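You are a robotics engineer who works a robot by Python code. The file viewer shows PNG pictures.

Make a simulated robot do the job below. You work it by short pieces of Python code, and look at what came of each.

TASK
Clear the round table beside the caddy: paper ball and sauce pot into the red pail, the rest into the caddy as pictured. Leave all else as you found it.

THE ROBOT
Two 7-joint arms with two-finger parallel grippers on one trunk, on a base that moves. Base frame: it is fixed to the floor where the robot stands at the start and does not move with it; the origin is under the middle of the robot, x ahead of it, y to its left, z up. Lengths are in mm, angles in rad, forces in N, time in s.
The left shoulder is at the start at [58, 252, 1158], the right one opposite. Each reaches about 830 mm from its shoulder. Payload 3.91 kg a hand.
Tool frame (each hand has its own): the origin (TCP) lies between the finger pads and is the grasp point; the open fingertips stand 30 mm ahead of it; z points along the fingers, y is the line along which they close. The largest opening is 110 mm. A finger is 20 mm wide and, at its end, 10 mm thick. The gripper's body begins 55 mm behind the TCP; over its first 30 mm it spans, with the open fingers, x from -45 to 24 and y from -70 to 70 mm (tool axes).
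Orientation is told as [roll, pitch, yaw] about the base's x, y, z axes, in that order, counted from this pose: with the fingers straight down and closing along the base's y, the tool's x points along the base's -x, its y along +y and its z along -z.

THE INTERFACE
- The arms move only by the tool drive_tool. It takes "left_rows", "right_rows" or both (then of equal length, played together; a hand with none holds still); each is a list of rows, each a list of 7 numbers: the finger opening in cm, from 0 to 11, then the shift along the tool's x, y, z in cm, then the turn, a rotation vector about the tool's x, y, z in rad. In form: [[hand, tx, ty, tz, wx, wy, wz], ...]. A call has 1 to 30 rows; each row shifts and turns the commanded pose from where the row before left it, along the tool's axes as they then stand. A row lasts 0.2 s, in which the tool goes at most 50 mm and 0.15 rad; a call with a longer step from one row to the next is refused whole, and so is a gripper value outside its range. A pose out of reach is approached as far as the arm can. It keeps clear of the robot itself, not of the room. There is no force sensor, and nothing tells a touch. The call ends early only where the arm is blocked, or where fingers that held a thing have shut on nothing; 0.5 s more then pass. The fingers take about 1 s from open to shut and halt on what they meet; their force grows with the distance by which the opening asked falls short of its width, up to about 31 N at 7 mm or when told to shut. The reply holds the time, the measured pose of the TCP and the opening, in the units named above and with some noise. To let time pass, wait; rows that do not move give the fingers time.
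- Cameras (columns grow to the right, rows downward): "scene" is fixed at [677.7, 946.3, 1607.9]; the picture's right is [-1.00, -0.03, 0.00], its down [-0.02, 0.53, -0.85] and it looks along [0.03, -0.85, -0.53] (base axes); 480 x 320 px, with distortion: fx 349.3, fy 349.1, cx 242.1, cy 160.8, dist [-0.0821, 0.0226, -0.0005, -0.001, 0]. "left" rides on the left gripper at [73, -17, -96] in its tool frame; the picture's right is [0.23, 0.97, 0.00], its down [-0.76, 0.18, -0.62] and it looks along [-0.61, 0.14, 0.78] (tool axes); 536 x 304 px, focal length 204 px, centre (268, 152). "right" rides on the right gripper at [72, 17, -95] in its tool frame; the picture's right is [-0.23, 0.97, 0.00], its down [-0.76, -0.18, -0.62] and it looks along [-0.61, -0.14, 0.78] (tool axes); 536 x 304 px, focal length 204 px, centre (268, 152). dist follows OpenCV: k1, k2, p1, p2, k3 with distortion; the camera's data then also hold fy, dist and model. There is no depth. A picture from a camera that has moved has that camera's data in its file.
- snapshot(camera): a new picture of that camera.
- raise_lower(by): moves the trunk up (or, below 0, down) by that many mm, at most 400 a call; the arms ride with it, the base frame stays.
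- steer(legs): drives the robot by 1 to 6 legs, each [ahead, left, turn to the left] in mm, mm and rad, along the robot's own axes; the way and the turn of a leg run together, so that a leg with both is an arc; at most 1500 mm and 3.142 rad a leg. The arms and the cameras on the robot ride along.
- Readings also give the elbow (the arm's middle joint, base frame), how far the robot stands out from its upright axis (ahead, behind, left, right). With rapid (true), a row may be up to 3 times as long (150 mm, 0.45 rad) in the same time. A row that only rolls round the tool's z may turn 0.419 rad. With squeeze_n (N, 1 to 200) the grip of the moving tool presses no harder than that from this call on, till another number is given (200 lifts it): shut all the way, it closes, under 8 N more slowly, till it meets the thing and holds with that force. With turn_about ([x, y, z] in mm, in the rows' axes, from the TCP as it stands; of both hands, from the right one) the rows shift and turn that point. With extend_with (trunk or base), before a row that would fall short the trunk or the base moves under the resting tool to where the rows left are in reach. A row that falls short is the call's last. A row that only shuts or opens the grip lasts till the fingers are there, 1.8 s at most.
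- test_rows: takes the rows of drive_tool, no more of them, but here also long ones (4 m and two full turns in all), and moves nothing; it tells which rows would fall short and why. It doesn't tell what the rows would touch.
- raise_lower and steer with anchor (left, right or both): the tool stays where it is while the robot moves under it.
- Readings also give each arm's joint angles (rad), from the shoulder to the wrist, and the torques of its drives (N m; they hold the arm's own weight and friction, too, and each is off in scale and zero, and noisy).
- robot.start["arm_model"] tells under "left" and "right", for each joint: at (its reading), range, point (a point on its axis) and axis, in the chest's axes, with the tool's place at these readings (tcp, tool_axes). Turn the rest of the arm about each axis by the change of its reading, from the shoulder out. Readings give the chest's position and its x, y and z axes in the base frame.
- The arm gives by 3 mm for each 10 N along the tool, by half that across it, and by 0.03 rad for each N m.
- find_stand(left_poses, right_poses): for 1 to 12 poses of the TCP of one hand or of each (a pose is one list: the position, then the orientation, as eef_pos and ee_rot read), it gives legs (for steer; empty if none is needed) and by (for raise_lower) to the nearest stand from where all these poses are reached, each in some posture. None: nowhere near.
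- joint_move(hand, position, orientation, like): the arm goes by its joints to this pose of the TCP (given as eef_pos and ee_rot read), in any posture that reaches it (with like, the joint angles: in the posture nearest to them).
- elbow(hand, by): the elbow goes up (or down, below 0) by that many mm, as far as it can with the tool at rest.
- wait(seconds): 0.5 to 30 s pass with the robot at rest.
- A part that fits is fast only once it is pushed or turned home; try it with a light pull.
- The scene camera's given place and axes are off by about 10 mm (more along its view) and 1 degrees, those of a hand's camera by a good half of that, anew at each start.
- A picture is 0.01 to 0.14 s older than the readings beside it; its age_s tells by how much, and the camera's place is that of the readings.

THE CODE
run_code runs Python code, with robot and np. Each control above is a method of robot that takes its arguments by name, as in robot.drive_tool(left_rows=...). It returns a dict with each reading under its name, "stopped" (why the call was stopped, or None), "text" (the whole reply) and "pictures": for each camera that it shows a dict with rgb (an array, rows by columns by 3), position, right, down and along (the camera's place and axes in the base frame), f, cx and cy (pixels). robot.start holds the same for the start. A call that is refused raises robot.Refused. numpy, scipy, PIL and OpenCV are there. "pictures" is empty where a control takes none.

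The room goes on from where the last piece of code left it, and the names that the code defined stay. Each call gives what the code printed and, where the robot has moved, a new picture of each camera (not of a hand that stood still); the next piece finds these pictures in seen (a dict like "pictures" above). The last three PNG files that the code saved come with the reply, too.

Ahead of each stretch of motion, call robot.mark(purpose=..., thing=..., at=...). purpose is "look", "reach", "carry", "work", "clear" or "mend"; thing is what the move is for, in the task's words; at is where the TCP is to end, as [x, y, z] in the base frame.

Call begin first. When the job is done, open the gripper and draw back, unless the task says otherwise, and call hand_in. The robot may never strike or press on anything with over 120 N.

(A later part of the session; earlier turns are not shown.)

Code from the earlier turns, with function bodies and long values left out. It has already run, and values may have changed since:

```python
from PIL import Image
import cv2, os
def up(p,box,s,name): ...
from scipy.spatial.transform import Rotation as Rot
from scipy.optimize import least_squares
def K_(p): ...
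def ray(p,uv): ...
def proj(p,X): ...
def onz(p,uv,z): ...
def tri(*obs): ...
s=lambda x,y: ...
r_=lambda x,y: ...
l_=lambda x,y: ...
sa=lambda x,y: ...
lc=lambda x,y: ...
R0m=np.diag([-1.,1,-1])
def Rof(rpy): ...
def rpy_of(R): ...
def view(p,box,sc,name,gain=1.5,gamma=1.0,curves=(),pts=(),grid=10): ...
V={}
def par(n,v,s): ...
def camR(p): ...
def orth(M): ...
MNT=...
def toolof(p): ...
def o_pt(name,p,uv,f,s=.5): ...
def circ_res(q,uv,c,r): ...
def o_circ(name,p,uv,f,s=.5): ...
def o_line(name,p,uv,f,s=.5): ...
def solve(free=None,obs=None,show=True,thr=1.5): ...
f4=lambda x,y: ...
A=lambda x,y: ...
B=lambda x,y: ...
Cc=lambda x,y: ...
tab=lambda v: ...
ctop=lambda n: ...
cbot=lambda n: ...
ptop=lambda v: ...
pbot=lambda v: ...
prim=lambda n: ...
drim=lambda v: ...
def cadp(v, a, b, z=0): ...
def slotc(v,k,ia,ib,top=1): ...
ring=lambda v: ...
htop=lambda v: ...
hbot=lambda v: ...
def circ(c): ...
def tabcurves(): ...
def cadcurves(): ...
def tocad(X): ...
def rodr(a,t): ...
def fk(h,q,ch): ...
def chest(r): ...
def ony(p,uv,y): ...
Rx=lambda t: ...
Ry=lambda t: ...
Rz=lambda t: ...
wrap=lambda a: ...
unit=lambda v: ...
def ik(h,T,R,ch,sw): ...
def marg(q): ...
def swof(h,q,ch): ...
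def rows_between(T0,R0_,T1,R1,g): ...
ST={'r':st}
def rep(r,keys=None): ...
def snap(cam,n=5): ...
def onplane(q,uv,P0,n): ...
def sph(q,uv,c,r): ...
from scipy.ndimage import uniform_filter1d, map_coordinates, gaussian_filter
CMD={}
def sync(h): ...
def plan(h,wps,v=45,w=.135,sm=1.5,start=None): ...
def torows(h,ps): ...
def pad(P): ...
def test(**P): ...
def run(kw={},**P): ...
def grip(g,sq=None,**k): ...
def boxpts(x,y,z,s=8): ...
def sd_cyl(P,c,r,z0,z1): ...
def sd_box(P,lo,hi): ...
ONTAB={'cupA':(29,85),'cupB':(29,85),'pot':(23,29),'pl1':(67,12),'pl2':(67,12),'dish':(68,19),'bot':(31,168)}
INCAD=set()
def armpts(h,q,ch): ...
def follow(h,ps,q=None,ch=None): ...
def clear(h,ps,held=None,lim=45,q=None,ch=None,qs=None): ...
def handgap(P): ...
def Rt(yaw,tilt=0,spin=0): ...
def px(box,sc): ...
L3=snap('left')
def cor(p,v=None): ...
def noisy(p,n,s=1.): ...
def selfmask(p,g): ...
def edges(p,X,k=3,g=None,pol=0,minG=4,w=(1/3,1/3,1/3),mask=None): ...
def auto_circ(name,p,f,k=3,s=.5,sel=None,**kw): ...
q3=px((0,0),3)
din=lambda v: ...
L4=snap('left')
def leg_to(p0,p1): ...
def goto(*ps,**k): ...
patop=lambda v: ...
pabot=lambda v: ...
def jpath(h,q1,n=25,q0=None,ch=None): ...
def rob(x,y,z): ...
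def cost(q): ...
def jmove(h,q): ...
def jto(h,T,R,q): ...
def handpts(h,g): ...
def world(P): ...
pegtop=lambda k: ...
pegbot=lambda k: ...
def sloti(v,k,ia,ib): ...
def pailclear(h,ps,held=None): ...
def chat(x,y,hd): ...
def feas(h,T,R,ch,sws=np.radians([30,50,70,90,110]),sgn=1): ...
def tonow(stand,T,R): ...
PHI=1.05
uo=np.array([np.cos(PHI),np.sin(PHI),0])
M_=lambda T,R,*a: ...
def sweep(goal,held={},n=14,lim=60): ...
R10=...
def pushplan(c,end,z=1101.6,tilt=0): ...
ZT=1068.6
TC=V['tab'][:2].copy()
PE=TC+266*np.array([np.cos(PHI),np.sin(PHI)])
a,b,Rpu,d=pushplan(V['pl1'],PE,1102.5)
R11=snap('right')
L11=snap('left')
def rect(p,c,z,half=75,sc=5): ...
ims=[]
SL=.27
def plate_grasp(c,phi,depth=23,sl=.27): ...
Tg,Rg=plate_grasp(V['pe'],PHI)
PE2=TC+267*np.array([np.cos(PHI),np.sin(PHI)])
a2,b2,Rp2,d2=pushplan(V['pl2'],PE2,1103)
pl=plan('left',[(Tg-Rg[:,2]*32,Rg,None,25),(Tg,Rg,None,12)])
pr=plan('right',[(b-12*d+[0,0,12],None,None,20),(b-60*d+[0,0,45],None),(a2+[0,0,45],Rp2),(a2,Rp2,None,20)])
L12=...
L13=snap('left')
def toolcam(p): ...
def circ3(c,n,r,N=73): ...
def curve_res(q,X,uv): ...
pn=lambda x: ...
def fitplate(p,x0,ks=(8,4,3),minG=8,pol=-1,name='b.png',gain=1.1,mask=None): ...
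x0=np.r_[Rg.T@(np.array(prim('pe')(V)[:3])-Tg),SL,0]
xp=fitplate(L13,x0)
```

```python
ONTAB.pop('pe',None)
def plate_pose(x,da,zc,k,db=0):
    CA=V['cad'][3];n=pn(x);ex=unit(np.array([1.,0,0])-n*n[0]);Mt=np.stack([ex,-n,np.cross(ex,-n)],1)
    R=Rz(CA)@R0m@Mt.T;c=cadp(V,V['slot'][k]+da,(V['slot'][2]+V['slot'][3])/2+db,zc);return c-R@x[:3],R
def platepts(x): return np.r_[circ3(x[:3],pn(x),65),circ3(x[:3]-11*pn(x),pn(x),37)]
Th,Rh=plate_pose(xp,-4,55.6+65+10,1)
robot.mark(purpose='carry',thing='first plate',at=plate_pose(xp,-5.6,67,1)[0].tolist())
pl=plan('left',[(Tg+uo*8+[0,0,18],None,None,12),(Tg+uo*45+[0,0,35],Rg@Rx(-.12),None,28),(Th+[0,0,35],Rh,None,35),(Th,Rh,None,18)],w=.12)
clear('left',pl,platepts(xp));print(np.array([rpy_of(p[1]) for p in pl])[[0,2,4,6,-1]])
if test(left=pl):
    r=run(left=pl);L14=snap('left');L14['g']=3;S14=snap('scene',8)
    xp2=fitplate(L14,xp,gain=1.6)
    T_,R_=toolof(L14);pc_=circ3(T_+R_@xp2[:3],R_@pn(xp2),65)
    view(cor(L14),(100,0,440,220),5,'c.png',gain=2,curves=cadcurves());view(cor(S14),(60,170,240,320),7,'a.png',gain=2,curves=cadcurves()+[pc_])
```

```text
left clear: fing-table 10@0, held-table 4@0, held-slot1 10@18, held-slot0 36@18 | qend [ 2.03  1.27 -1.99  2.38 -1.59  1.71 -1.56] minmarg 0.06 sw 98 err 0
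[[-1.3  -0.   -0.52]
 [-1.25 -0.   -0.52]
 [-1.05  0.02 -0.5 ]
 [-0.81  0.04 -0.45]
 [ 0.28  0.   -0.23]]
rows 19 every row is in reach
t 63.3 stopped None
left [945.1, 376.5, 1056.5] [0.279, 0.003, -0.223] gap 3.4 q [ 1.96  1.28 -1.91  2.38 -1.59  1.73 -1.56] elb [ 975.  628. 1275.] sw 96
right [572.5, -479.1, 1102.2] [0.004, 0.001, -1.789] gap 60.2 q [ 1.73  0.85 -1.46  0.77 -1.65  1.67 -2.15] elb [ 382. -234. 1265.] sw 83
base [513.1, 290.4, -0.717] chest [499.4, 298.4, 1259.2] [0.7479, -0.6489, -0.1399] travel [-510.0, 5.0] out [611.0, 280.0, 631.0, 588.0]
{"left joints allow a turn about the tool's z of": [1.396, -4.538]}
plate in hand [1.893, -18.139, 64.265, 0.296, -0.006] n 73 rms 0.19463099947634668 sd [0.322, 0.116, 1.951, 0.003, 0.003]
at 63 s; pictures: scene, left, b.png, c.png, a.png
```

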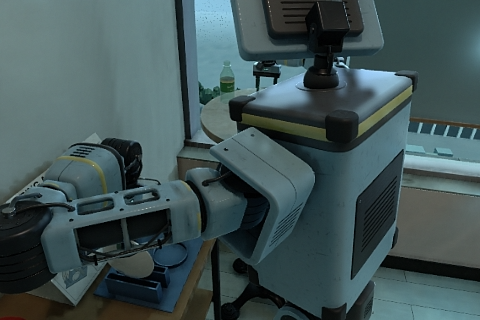

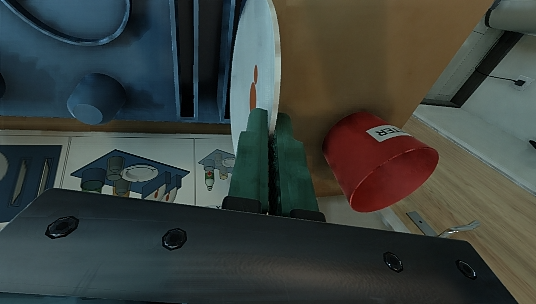

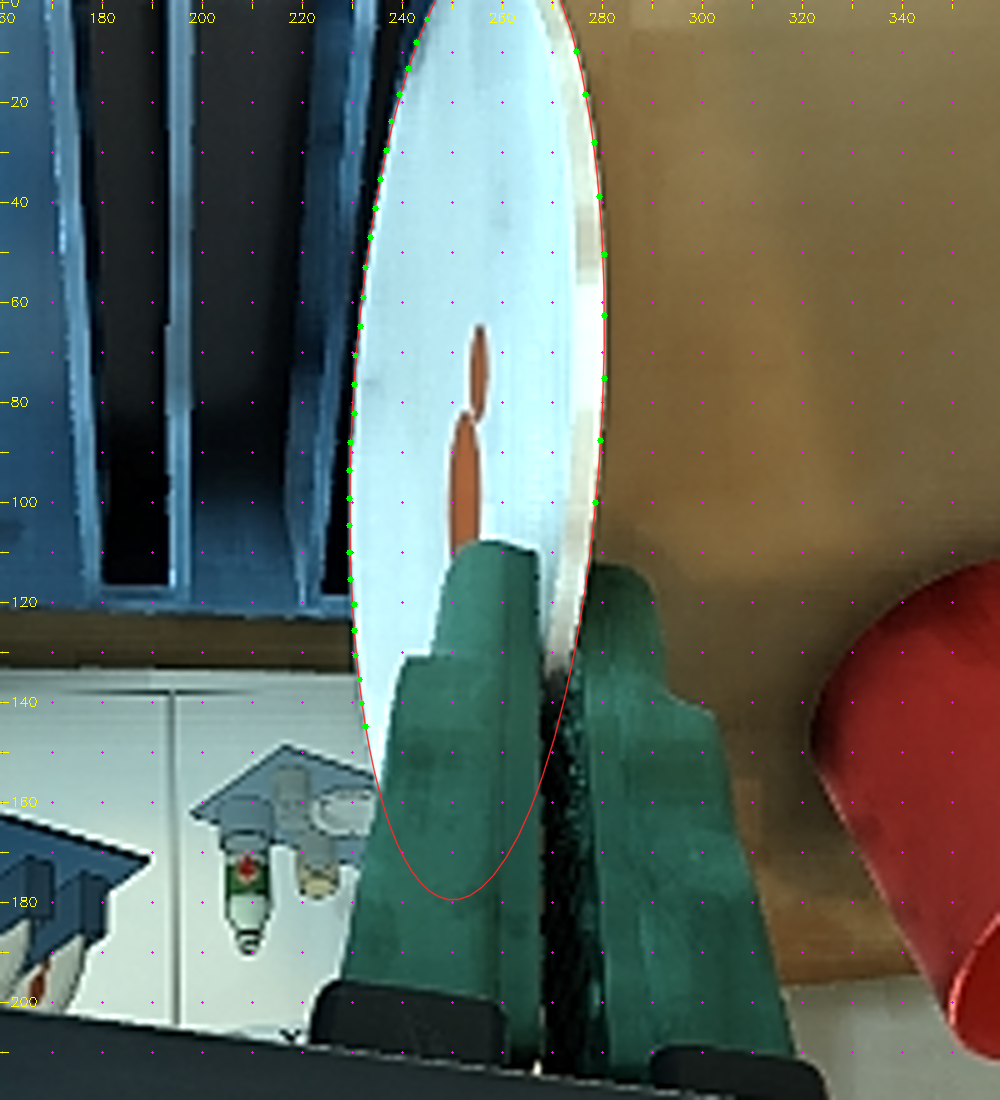

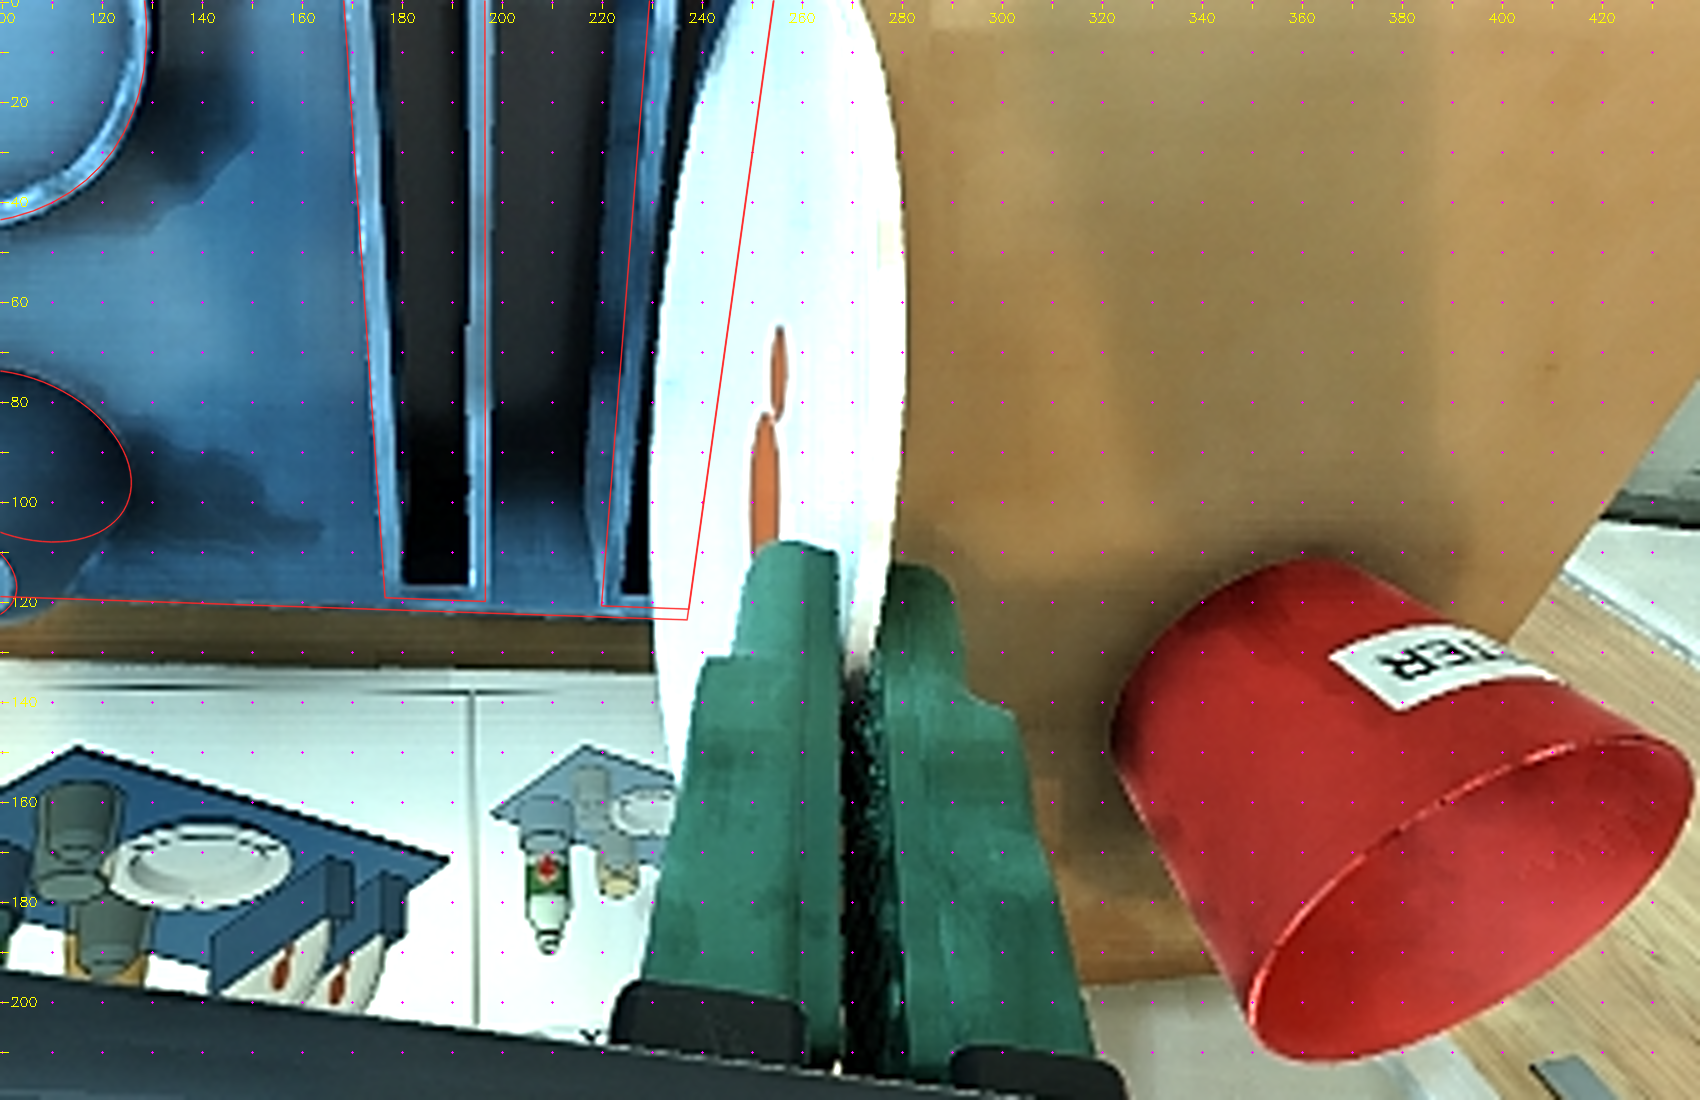

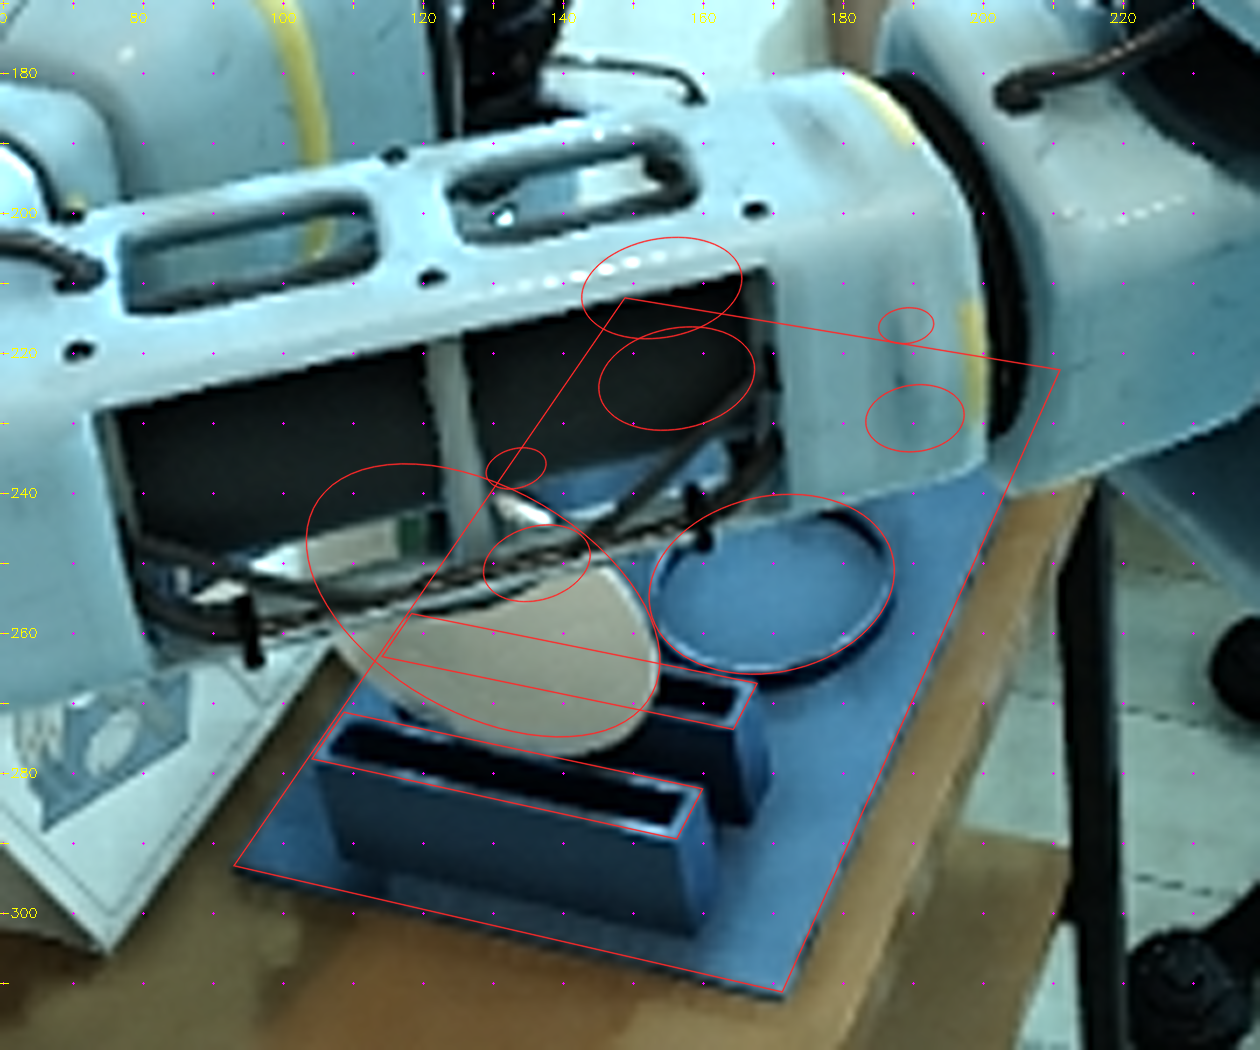

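```python
def ridge(p,A_,B_,k=4,n=14,t0=0.,t1=1.,mask=None):
    q=cor(p);X=A_+np.linspace(t0,t1,n)[:,None]*(B_-A_);u=proj(q,X);t=unit(u[-1]-u[0]);nn=np.array([t[1],-t[0]]);I=gaussian_filter(p['f32'][...,2],.6);m=selfmask(p,p.get('g',110));s=np.arange(-k,k+.01,.1);out=[]
    if mask is not None:m=m|mask
    for ui,Xi in zip(u,X):
        w=V['wall'][0]/2*q['f']/((Xi-q['position'])@q['along']);P=ui+np.r_[-k-w,s,k+w][:,None]*nn
        if P.min()<2 or P[:,0].max()>I.shape[1]-3 or P[:,1].max()>I.shape[0]-3 or m[P[:,1].astype(int),P[:,0].astype(int)].any():continue
        P=P[1:-1];f=lambda o:sum(map_coordinates(I,(P+o*nn+j*t).T[::-1],order=1) for j in(-1,0,1))/3
        a=f(w-.6)-f(w+.6);b=f(-w+.6)-f(-w-.6);j=(a+b).argmax();lo=max(0,j-12);ja=lo+a[lo:j+13].argmax();jb=lo+b[lo:j+13].argmax()
        if min(a[ja],b[jb])>3 and 0<j<len(s)-1: out.append((P[ja]+P[jb])/2)
    return np.array(out).reshape(-1,2)
slotm=lambda v,*ix:(slotc(v,*ix)+sloti(v,*ix))/2
def polymask(q,X,dil=3):
    m=np.zeros(q['rgb'].shape[:2],np.uint8);cv2.fillConvexPoly(m,cv2.convexHull(np.round(proj(q,X)).astype(np.int32)),1);return cv2.dilate(m,np.ones((dil,dil),np.uint8))
def slot_obs(nm,p,mask,k=3):
    E=[]
    for j in(0,1):
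        for i,(a,b,t0,t1,n) in enumerate((((0,0),(0,1),.05,.95,24),((1,0),(1,1),.05,.95,24),((0,0),(1,0),.25,.75,4),((0,1),(1,1),.25,.75,4))):
            f=lambda v,j=j,a=a,b=b:(slotm(v,j,*a),slotm(v,j,*b));e=ridge(p,*f(V),k=k,n=n,t0=t0,t1=t1,mask=mask)
            if len(e)>1:o_line(f'{nm}_s{j}{i}',p,e,f,.4);E.append(e)
    return np.concatenate(E)
def truetool(p):
    q=cor(p);c=cor(toolcam(p));R=q['Rc']@c['Rc'].T;return q['position']-R@c['position'],R
noisy(L14,'L14');mk=polymask(cor(toolcam(L14)),platepts(xp),1)
E=slot_obs('L14',L14,mk,2.5);f=px((160,0),5)
for ix,u in {(0,0,1):(101,584),(0,1,1):(169,586),(1,0,1):(322,594)}.items(): o_pt(f'L14_i{ix}',L14,f(u),lambda v,ix=ix:sloti(v,*ix))
print(len(auto_circ('L14_peg',L14,pegtop(1),2,pol=-1,minG=3)))
solve(show=['left','cad','slot','wall','n_L14','peg','ring'])
T_,R_=truetool(L14);print('tool-cmd',T_-Th,toolof(L14)[0]-Th,ST['r']['left_eef_pos']-Th,Rot.from_matrix(R_@Rh.T).as_rotvec().round(4).tolist())
def plate_rel(T,R,x,k):
    c=tocad(T+R@x[:3]);n=Rz(-V['cad'][3])@R@pn(x);print('plate rim centre rel. slot: a %.1f b %.1f z %.1f'%(c[0]-V['slot'][k],c[1]-V['slot'][2:4].mean(),c[2]),'normal',n.round(4).tolist())
plate_rel(T_,R_,xp,1)
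q=cor(L14);view(q,(40,0,290,140),6,'c.png',gain=2,curves=cadcurves(),pts=q['position']+ray(q,E)*100,grid=0);view(cor(S14),(90,220,190,320),10,'a.png',gain=2,curves=[circ3(T_+R_@(xp[:3]-2.5*pn(xp)),R_@pn(xp),65)]+cadcurves())
```

```text
60
left [0.1558, -0.7662, 12.4429, 0.0037, -0.0022, 0.0114] +- [0.241, 0.504, 0.696, 0.002, 0.001, 0.001]
cad [771.529, 101.607, 853.547, -0.22] +- [0.877, 1.251, 1.043, 0.002]
ring [163.4, 73.4, 10.5, 50.0] +- [1.2, 0.8, 1.1, 0.4]
slot [263.2, 313.0, 38.0, 179.7, 22.4, 55.7] +- [1.2, 1.2, 0.7, 0.8, 0.3, 0.5]
peg [45.9, 54.2, 168.1, 178.8, 53.9, 22.3] +- [1.3, 0.6, 1.2, 0.8, 1.0, 0.5]
wall [3.7] +- [0.2]
n_L14 [-0.6, -0.3, 1.1, 0.0, 0.0, -0.0] +- [0.7, 0.6, 1.0, 0.0, 0.0, 0.0]
{'dishL': 1.6, 'ceL': 2.1, 'dinR3': 1.8, 'dinR2': 2.2, 'holdR5b': 1.6}
tool-cmd [-0.83 -1.16 -0.86] [-1.35 -0.91  0.3 ] [-0.23 -1.93  0.85] [-0.0001, 0.0038, 0.0019]
plate rim centre rel. slot: a -5.7 b -0.8 z 128.8 normal [0.0037, -1.0, 0.0009]
at 63 s; pictures: c.png, a.png
```

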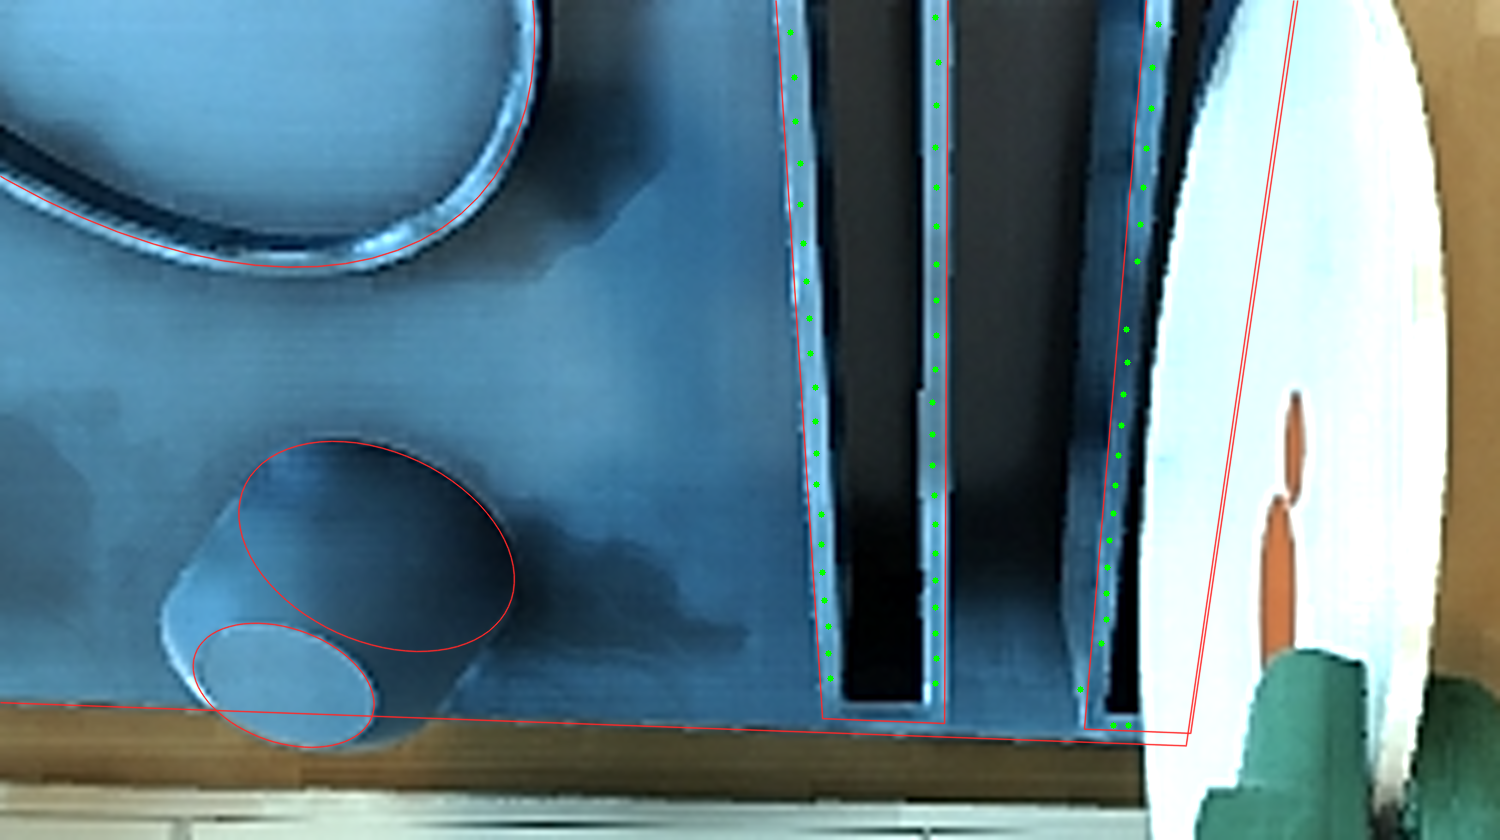

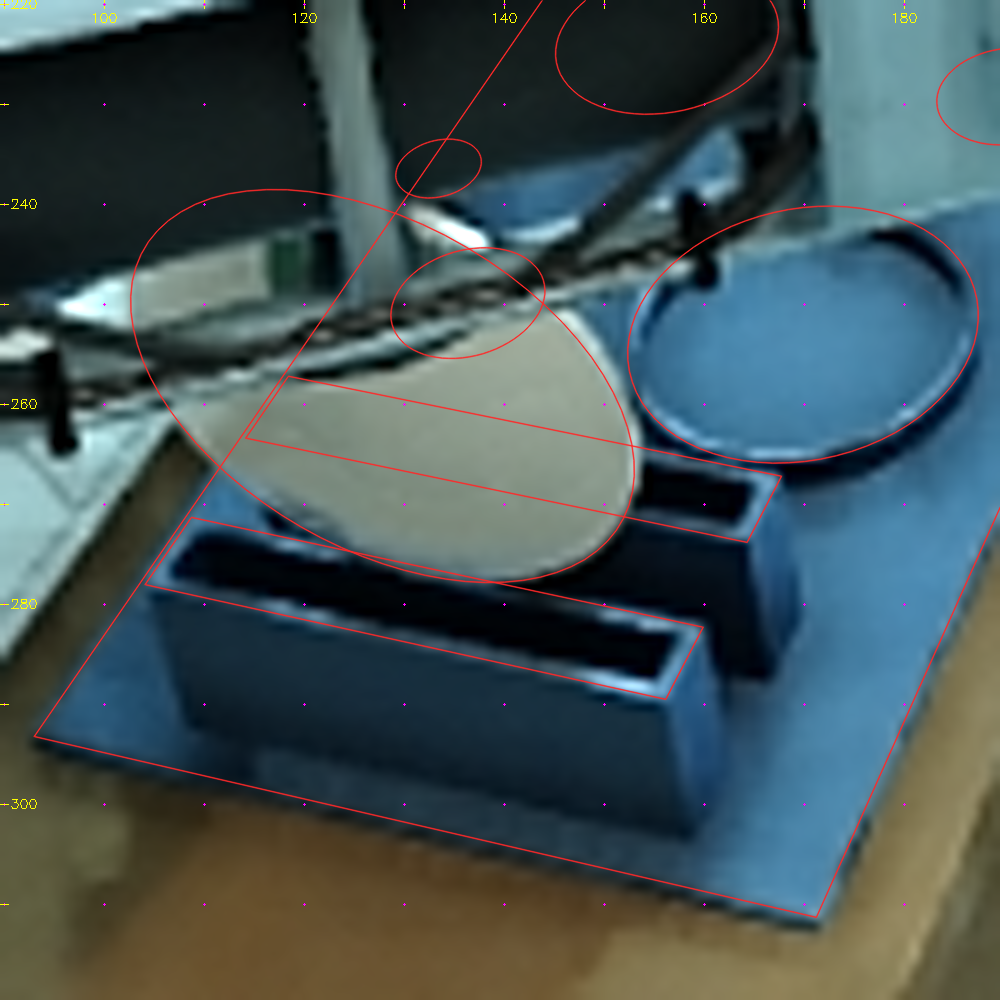

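```python
CMD['left']=(T_,R_)
pl=plan('left',[(*plate_pose(xp,-3.8,122,1),None,7),(*plate_pose(xp,-4.2,110,1),None,10),(*plate_pose(xp,-5.5,95,1),None,12),(*plate_pose(xp,-5.6,66.5,1),None,12)])
assert np.linalg.norm(pl[-1][0]-Th)<70
if test(left=pl):
    r=run(left=pl);L15=snap('left');L15['g']=3;S15=snap('scene',6);print(r['left_joint torques'],r['left_eef_pos']-CMD['left'][0])
    T_,R_=CMD['left'];view(cor(L15),(40,0,340,200),5,'c.png',gain=2,curves=cadcurves(),grid=0);view(cor(toolcam(L15)),(160,0,360,220),4,'b.png',gain=1.6,curves=[circ3(xp[:3],pn(xp),65)])
    view(cor(S15),(90,220,190,320),8,'a.png',gain=2,curves=[circ3(T_+R_@(xp[:3]-2.5*pn(xp)),R_@pn(xp),65)]+cadcurves())
```

```text
rows 8 every row is in reach
t 65.2 stopped None
left [947.0, 377.9, 994.9] [0.28, -0.003, -0.224] gap 3.4 q [ 1.85  1.24 -2.02  2.34 -1.76  1.59 -1.54] elb [ 981.  620. 1262.] sw 101
right [572.6, -478.9, 1102.3] [0.004, 0.001, -1.788] gap 60.2 q [ 1.74  0.85 -1.46  0.77 -1.65  1.67 -2.15] elb [ 380. -237. 1264.] sw 83
base [513.1, 290.4, -0.717] chest [499.6, 298.4, 1259.0] [0.7478, -0.6488, -0.141] travel [-510.0, 5.0] out [611.0, 280.0, 630.0, 587.0]
{"left joints allow a turn about the tool's z of": [1.396, -4.538]}
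[9.11, -1.92, 6.81, 1.23, 0.07, 0.4, -0.21] [1.95 0.74 2.42]
at 65 s; pictures: scene, left, c.png, b.png, a.png
```

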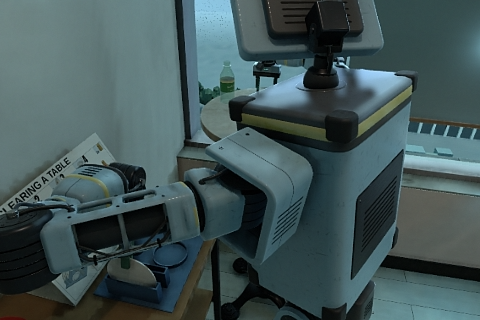

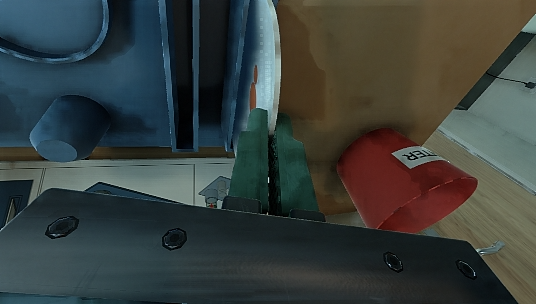

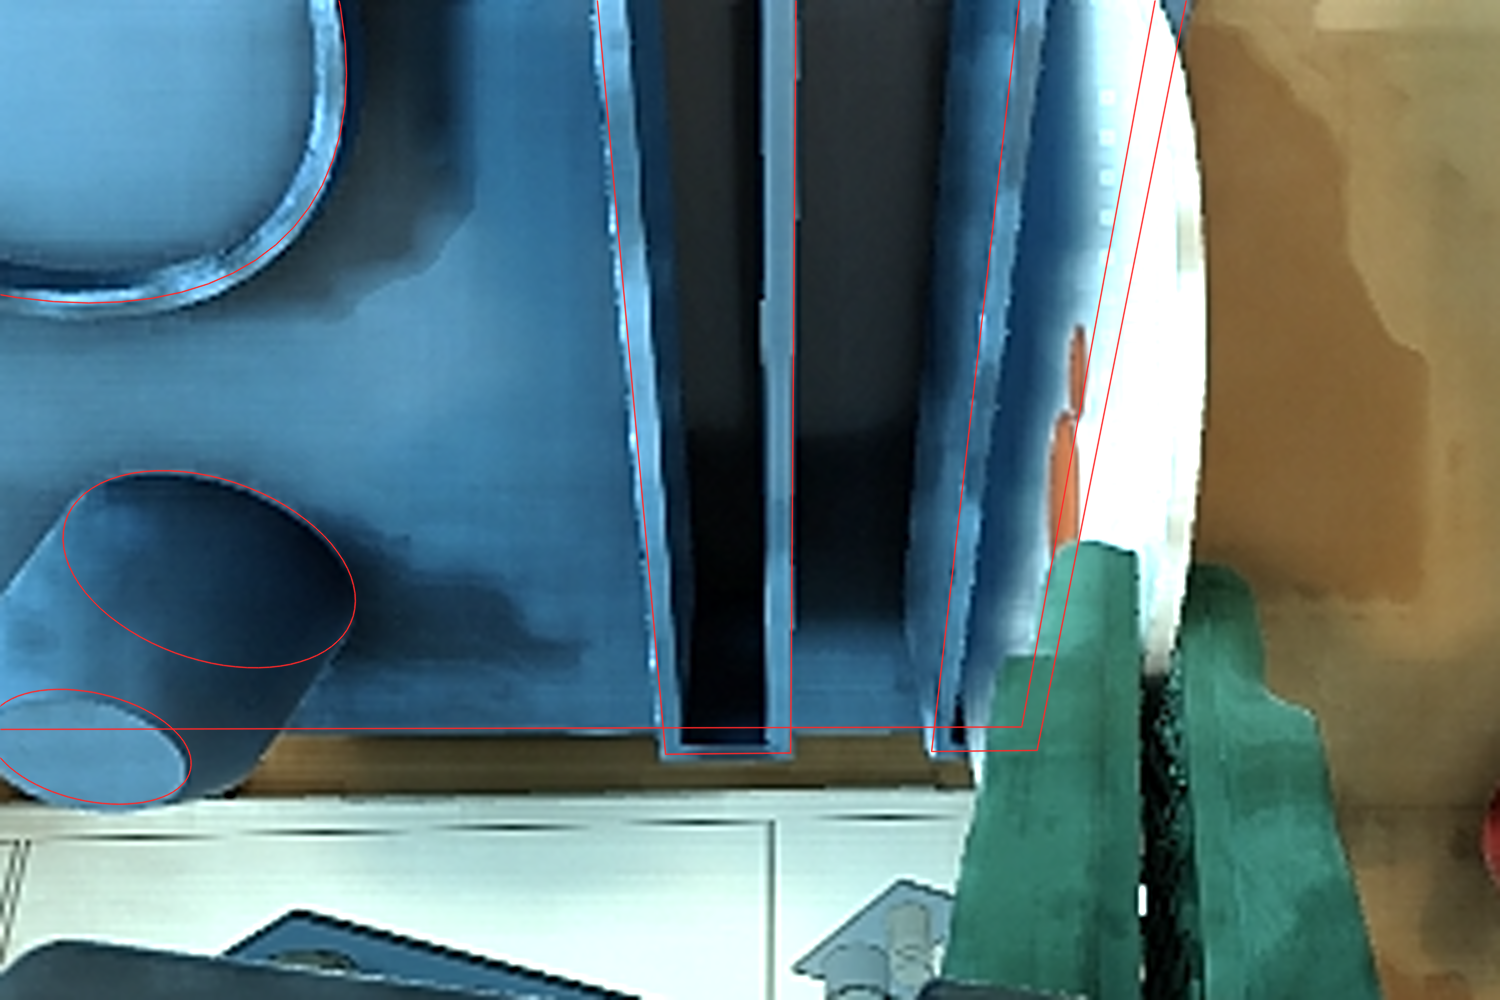

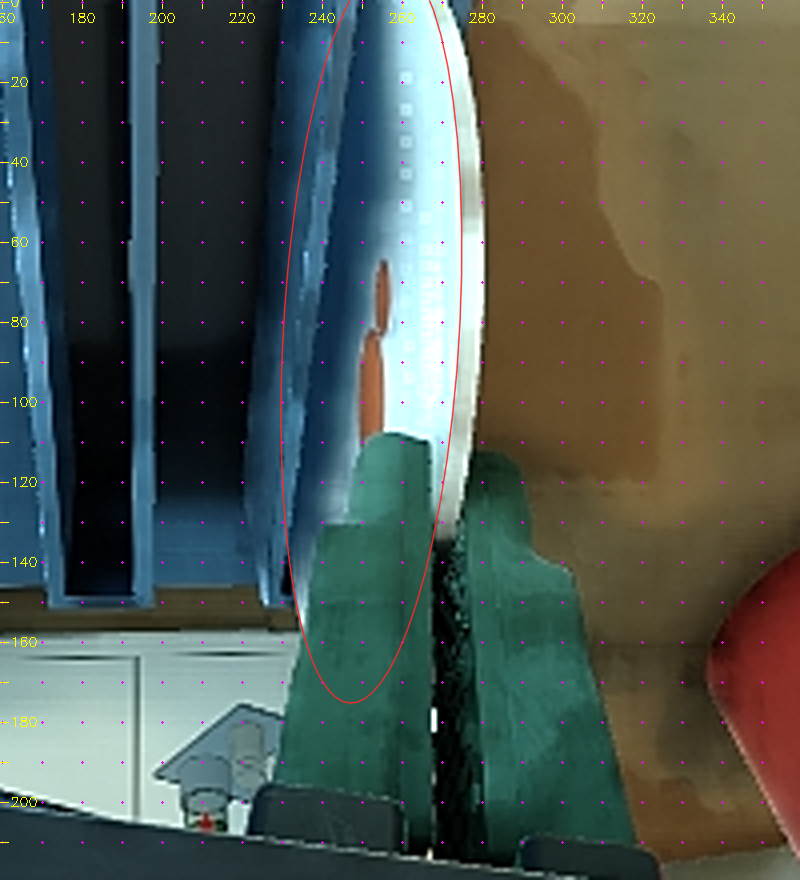

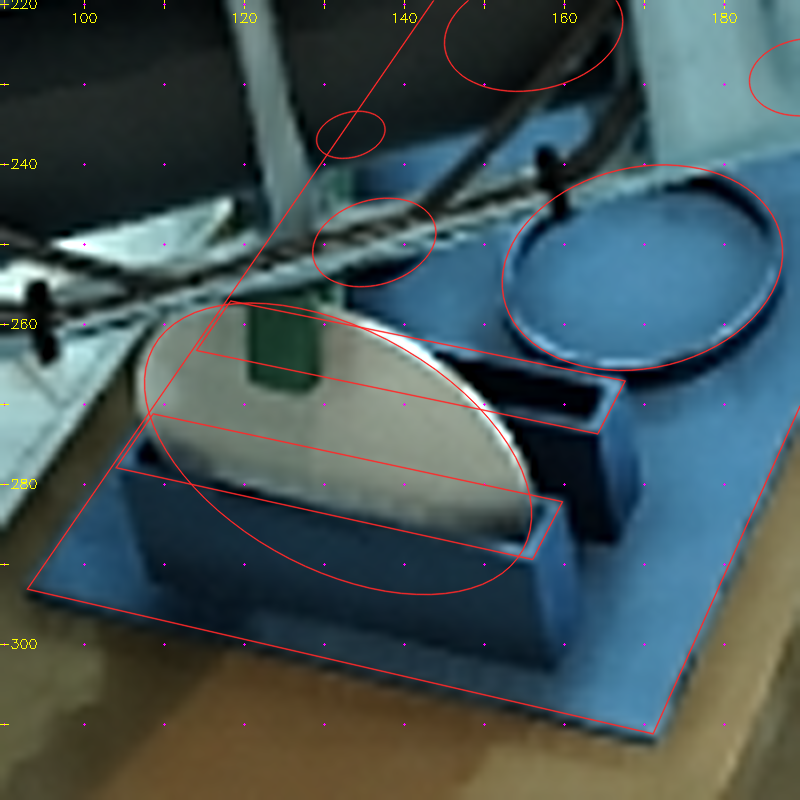

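```python
noisy(L15,'L15');slot_obs('L15',L15,polymask(cor(toolcam(L15)),platepts(xp),1),3);auto_circ('L15_peg',L15,pegtop(1),3,pol=-1,minG=3)
solve(free=['n_L15'],obs=['L15']);plate_rel(*truetool(L15),xp,1)
T_,R_=CMD['left'];T_=(T_+truetool(L15)[0])/2;CMD['left']=(T_,R_)
robot.mark(purpose='clear',thing='first plate',at=(T_-R_[:,2]*40).tolist())
r=grip(dict(left=26));INCAD.add('plate1');ONTAB.pop('pl2')
PE2=V['pe']+2.5*d2;_,b2,_,_=pushplan(V['pl2'],PE2,1103)
pr=plan('right',[(a2+15*d2,None,None,12),(b2-20*d2,None,None,27),(b2,None,None,12)])
Tg,Rg=plate_grasp(V['pe'],PHI,sl=.275);Tg=Tg+[0,0,.5]
pl=plan('left',[(T_-R_[:,2]*40,None,None,20),(T_-R_[:,2]*75,R_@Rx(.12),None,35),(Tg-Rg[:,2]*55,Rg,36),(Tg-Rg[:,2]*30,Rg,None,20),(Tg,Rg,None,12)])
print(len(pl),len(pr));clear('left',pl);clear('right',pr,circ3([68,0,24],[0,0,1],65));handgap(dict(left=pl,right=pr));assert len(pl)>=len(pr)+2
robot.mark(purpose='work',thing='second plate',at=b2.tolist())
if test(left=pl,right=pr):
    r=run(left=pl,right=pr);L16=snap('left');L16['g']=36;xq=fitplate(L16,xp)
```

```text
n_L15 [0.2, -1.5, 0.9, 0.0, 0.0, -0.0] +- [0.3, 0.4, 0.5, 0.0, 0.0, 0.0]
{}
plate rim centre rel. slot: a -4.4 b 0.7 z 66.9 normal [0.0046, -1.0, -0.0013]
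t 65.8 stopped None
left [946.5, 376.7, 993.6] [0.28, -0.003, -0.224] gap 26.2 q [ 1.84  1.24 -2.02  2.34 -1.76  1.59 -1.54] elb [ 982.  619. 1261.] sw 101
right [572.4, -479.1, 1102.0] [0.004, 0.001, -1.789] gap 60.2 q [ 1.73  0.85 -1.46  0.77 -1.65  1.67 -2.15] elb [ 383. -237. 1266.] sw 83
base [513.1, 290.4, -0.717] chest [499.5, 298.3, 1259.1] [0.7478, -0.6488, -0.141] travel [-510.0, 5.0] out [611.0, 280.0, 629.0, 588.0]
{"left joints allow a turn about the tool's z of": [1.396, -4.538]}
Traceback (most recent call last):
  File "code48", line 7, in <module>
    PE2=V['pe']+2.5*d2;_,b2,_,_=pushplan(V['pl2'],PE2,1103)
        ~~~~~~~^~~~~~~
ValueError: operands could not be broadcast together with shapes (2,) (3,)
at 66 s; pictures: scene, left
```

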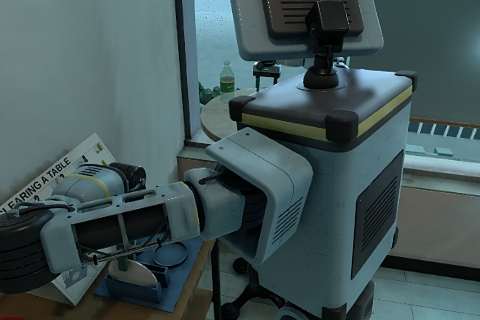

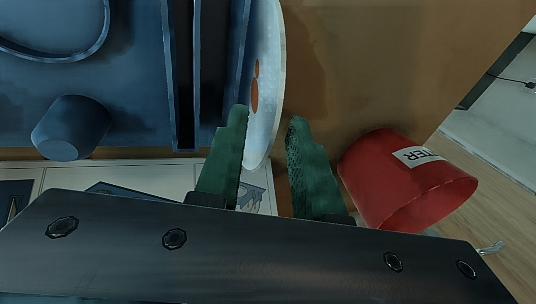

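```python
PE2=V['pe']+2.5*d2[:2];_,b2,_,_=pushplan(V['pl2'],PE2,1103)
pr=plan('right',[(a2+15*d2,None,None,12),(b2-20*d2,None,None,27),(b2,None,None,12)])
Tg,Rg=plate_grasp(V['pe'],PHI,sl=.275);Tg=Tg+[0,0,1.]
pl=plan('left',[(T_-R_[:,2]*40,None,None,20),(T_-R_[:,2]*75,R_@Rx(.12),None,35),(Tg-Rg[:,2]*55,Rg,36),(Tg-Rg[:,2]*30,Rg,None,20),(Tg,Rg,None,12)])
print(len(pl),len(pr));clear('left',pl);clear('right',pr,circ3([68,0,24],[0,0,1],65));handgap(dict(left=pl,right=pr));assert len(pl)>=len(pr)+2
robot.mark(purpose='work',thing='second plate',at=b2.tolist())
if test(left=pl,right=pr):
    r=run(left=pl,right=pr);L16=snap('left');L16['g']=36;xq=fitplate(L16,xp)
```

```text
20 17
left clear: fing-plate1 -3@0, fing-table 12@19 | qend [ 1.25  0.54 -1.51  2.16 -2.54  0.4  -1.  ] minmarg 0.05 sw 76 err 0
right clear: fing-table 4@0, held-table 10@0 | qend [ 1.69  0.89 -1.43  2.09 -1.52  1.69 -0.86] minmarg 0.32 sw 85 err 0
hands apart [716. 698. 674. 655. 616. 570. 520. 471. 423. 375. 318. 262. 209. 159. 117.  93.  86.  84.  83.  82.]
rows 20 every row is in reach
t 70.1 stopped None
left [701.9, 4.1, 1081.9] [-1.291, -0.002, -0.521] gap 36.0 q [ 1.23  0.54 -1.49  2.17 -2.52  0.42 -1.03] elb [ 978.  409. 1119.] sw 74
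right [654.3, -121.2, 1104.6] [0.004, 0.001, -1.788] gap 60.2 q [ 1.72  0.89 -1.46  2.09 -1.51  1.67 -0.86] elb [ 369. -239. 1263.] sw 87
base [513.1, 290.4, -0.717] chest [499.4, 298.4, 1259.2] [0.7479, -0.6488, -0.14] travel [-510.0, 5.0] out [438.0, 280.0, 460.0, 558.0]
{"left joints allow a turn about the tool's z of": [2.443, -4.189], "right joints allow a turn about the tool's z of": [3.84, -2.094]}
plate in hand [-1.199, -19.337, 67.895, 0.281, -0.001] n 95 rms 0.3519006196721112 sd [0.235, 0.054, 0.305, 0.001, 0.002]
at 70 s; pictures: scene, right, left, b.png
```

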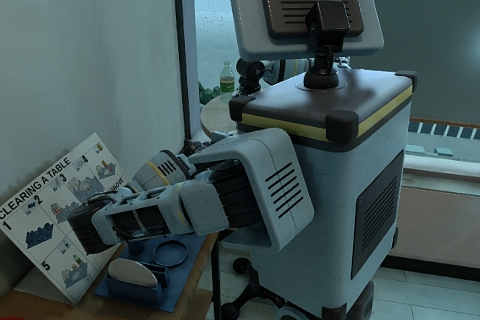

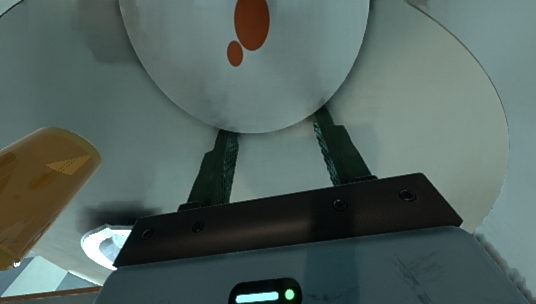

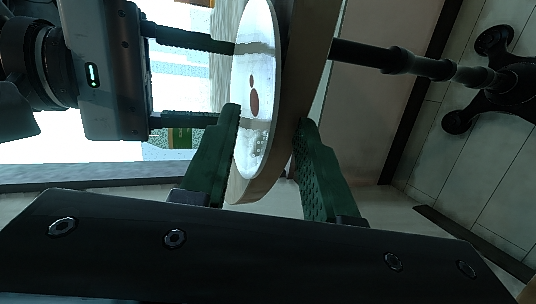

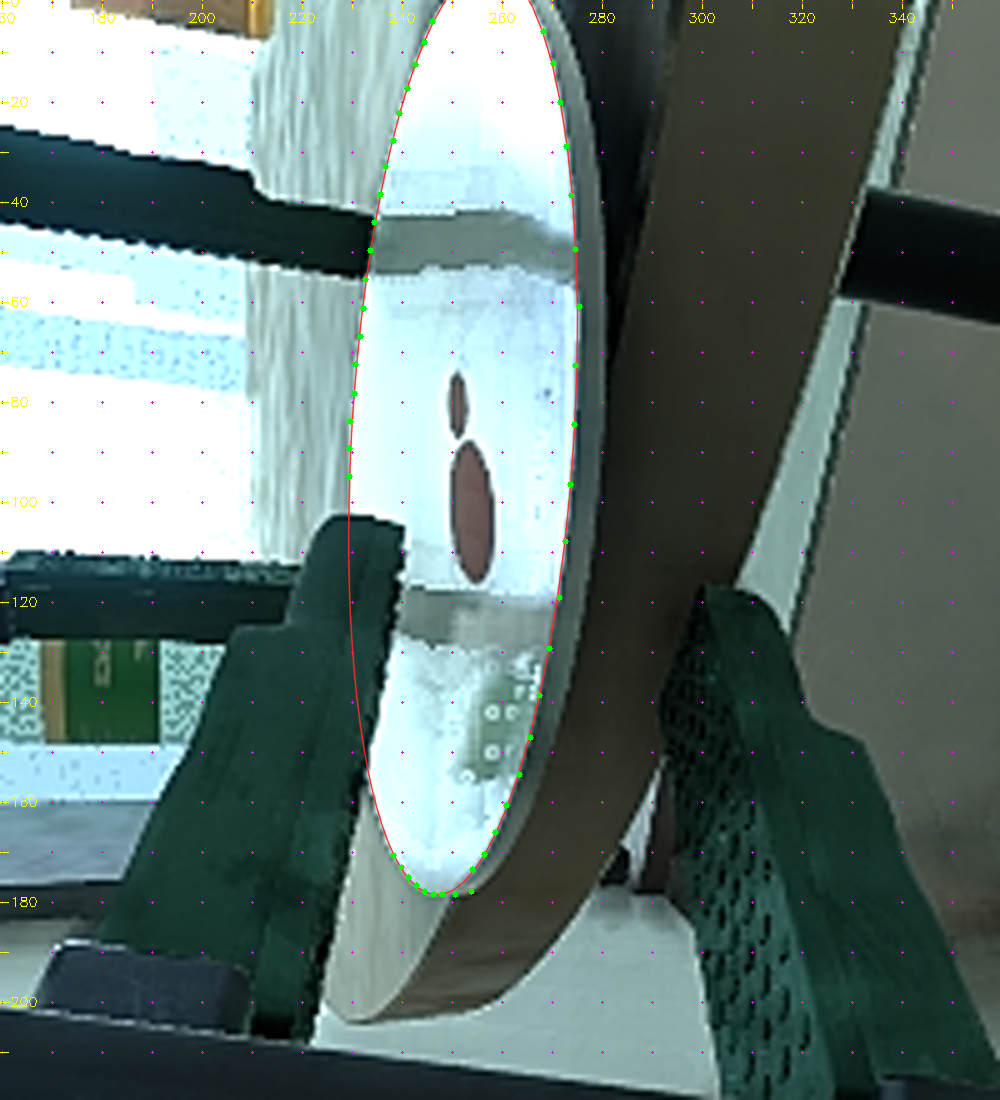

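```python
robot.mark(purpose='reach',thing='second plate',at=Tg.tolist())
r=grip(dict(left=0),sq=28);assert 2<r['left_finger_gap']<6
L17=snap('left');L17['g']=3;xp=fitplate(L17,xq,ks=(3,2),name='a.png');xp[2]=xq[2]*.8+xp[2]*.2;assert np.abs(xp-xq)[:3].max()<2
Th,Rh=plate_pose(xp,-4,55.6+65+10,0)
robot.mark(purpose='carry',thing='second plate',at=plate_pose(xp,-5.6,67,0)[0].tolist())
pl=plan('left',[(Tg+uo*10+[0,0,16],None,None,12),(Tg+uo*45+[0,0,35],Rg@Rx(-.12),None,28),(Th+[0,0,35],Rh,None,35),(Th,Rh,None,18)],w=.12)
pr=plan('right',[(b2-14*d2+[0,0,12],None,None,20),([662,-224,1205],Rt(-1.0),84)])
clear('left',pl,platepts(xp));clear('right',pr);handgap(dict(left=pl,right=pr))
if test(left=pl,right=pr):
    r=run(left=pl,right=pr);L18=snap('left');L18['g']=3
    noisy(L18,'L18');E=slot_obs('L18',L18,polymask(cor(toolcam(L18)),platepts(xp),1)|polymask(cor(L18),circ3(cadp(V,308,109,65),[.22,.98,0],66)),3)
    auto_circ('L18_peg',L18,pegtop(1),3,pol=-1,minG=3)
    solve(free=['n_L18'],obs=['L18']);T_,R_=truetool(L18);plate_rel(T_,R_,xp,0);print(T_-Th)
    q=cor(L18);view(q,(60,0,340,170),6,'c.png',gain=1.8,curves=cadcurves()+[circ3(T_+R_@xp[:3],R_@pn(xp),65)],pts=q['position']+ray(q,E)*100,grid=0)
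```

```text
t 70.9 stopped None
left [702.0, 4.1, 1081.7] [-1.291, 0.001, -0.518] gap 3.2 q [ 1.23  0.54 -1.49  2.17 -2.52  0.42 -1.03] elb [ 974.  411. 1122.] sw 74
right [654.2, -121.4, 1104.5] [0.004, 0.001, -1.789] gap 60.2 q [ 1.72  0.89 -1.46  2.09 -1.51  1.67 -0.86] elb [ 369. -239. 1263.] sw 87
base [513.1, 290.4, -0.717] chest [499.4, 298.4, 1259.2] [0.7479, -0.6488, -0.14] travel [-510.0, 5.0] out [438.0, 280.0, 460.0, 558.0]
{"left joints allow a turn about the tool's z of": [2.443, -4.189]}
plate in hand [-1.158, -19.825, 69.307, 0.285, 0.004] n 82 rms 0.17118480210136788 sd [0.253, 0.116, 1.542, 0.002, 0.002]
left clear: fing-table 11@0, held-table 6@0, held-plate1 29@18, held-slot0 10@18, held-slot1 44@18 | qend [ 2.02  1.08 -1.99  2.32 -1.53  1.65 -1.44] minmarg 0.10 sw 101 err 0
right clear: fing-table 8@0 | qend [ 1.87  0.88 -1.38  1.7  -1.42  1.87 -2.  ] minmarg 0.14 sw 82 err 0
hands apart [ 92. 106. 127. 156. 192. 229. 267. 305. 331. 351. 370. 387. 403. 413. 419. 426. 430. 433. 434.]
rows 19 every row is in reach
t 75.1 stopped None
left [932.2, 331.2, 1058.0] [0.284, -0.008, -0.219] gap 3.1 q [ 1.99  1.09 -1.94  2.33 -1.53  1.67 -1.43] elb [ 997.  575. 1293.] sw 100
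right [663.0, -225.2, 1204.5] [-0.001, -0.002, -0.997] gap 84.0 q [ 1.92  0.88 -1.44  1.7  -1.4   1.84 -2.01] elb [ 365. -235. 1311.] sw 84
base [513.1, 290.4, -0.717] chest [499.7, 298.2, 1259.0] [0.7478, -0.6487, -0.1414] travel [-510.0, 5.0] out [505.0, 280.0, 603.0, 561.0]
{"left joints allow a turn about the tool's z of": [1.571, -4.363], "right joints allow a turn about the tool's z of": [5.061, -0.873]}
n_L18 [2.5, 0.4, -3.4, -0.0, 0.0, 0.0] +- [0.8, 0.5, 1.5, 0.0, 0.0, 0.0]
{'L18_s00': 2.2}
plate rim centre rel. slot: a -3.3 b -3.0 z 135.0 normal [-0.0028, -1.0, 0.0019]
[-3.33  1.6   4.35]
at 75 s; pictures: scene, right, left, a.png, c.png
```

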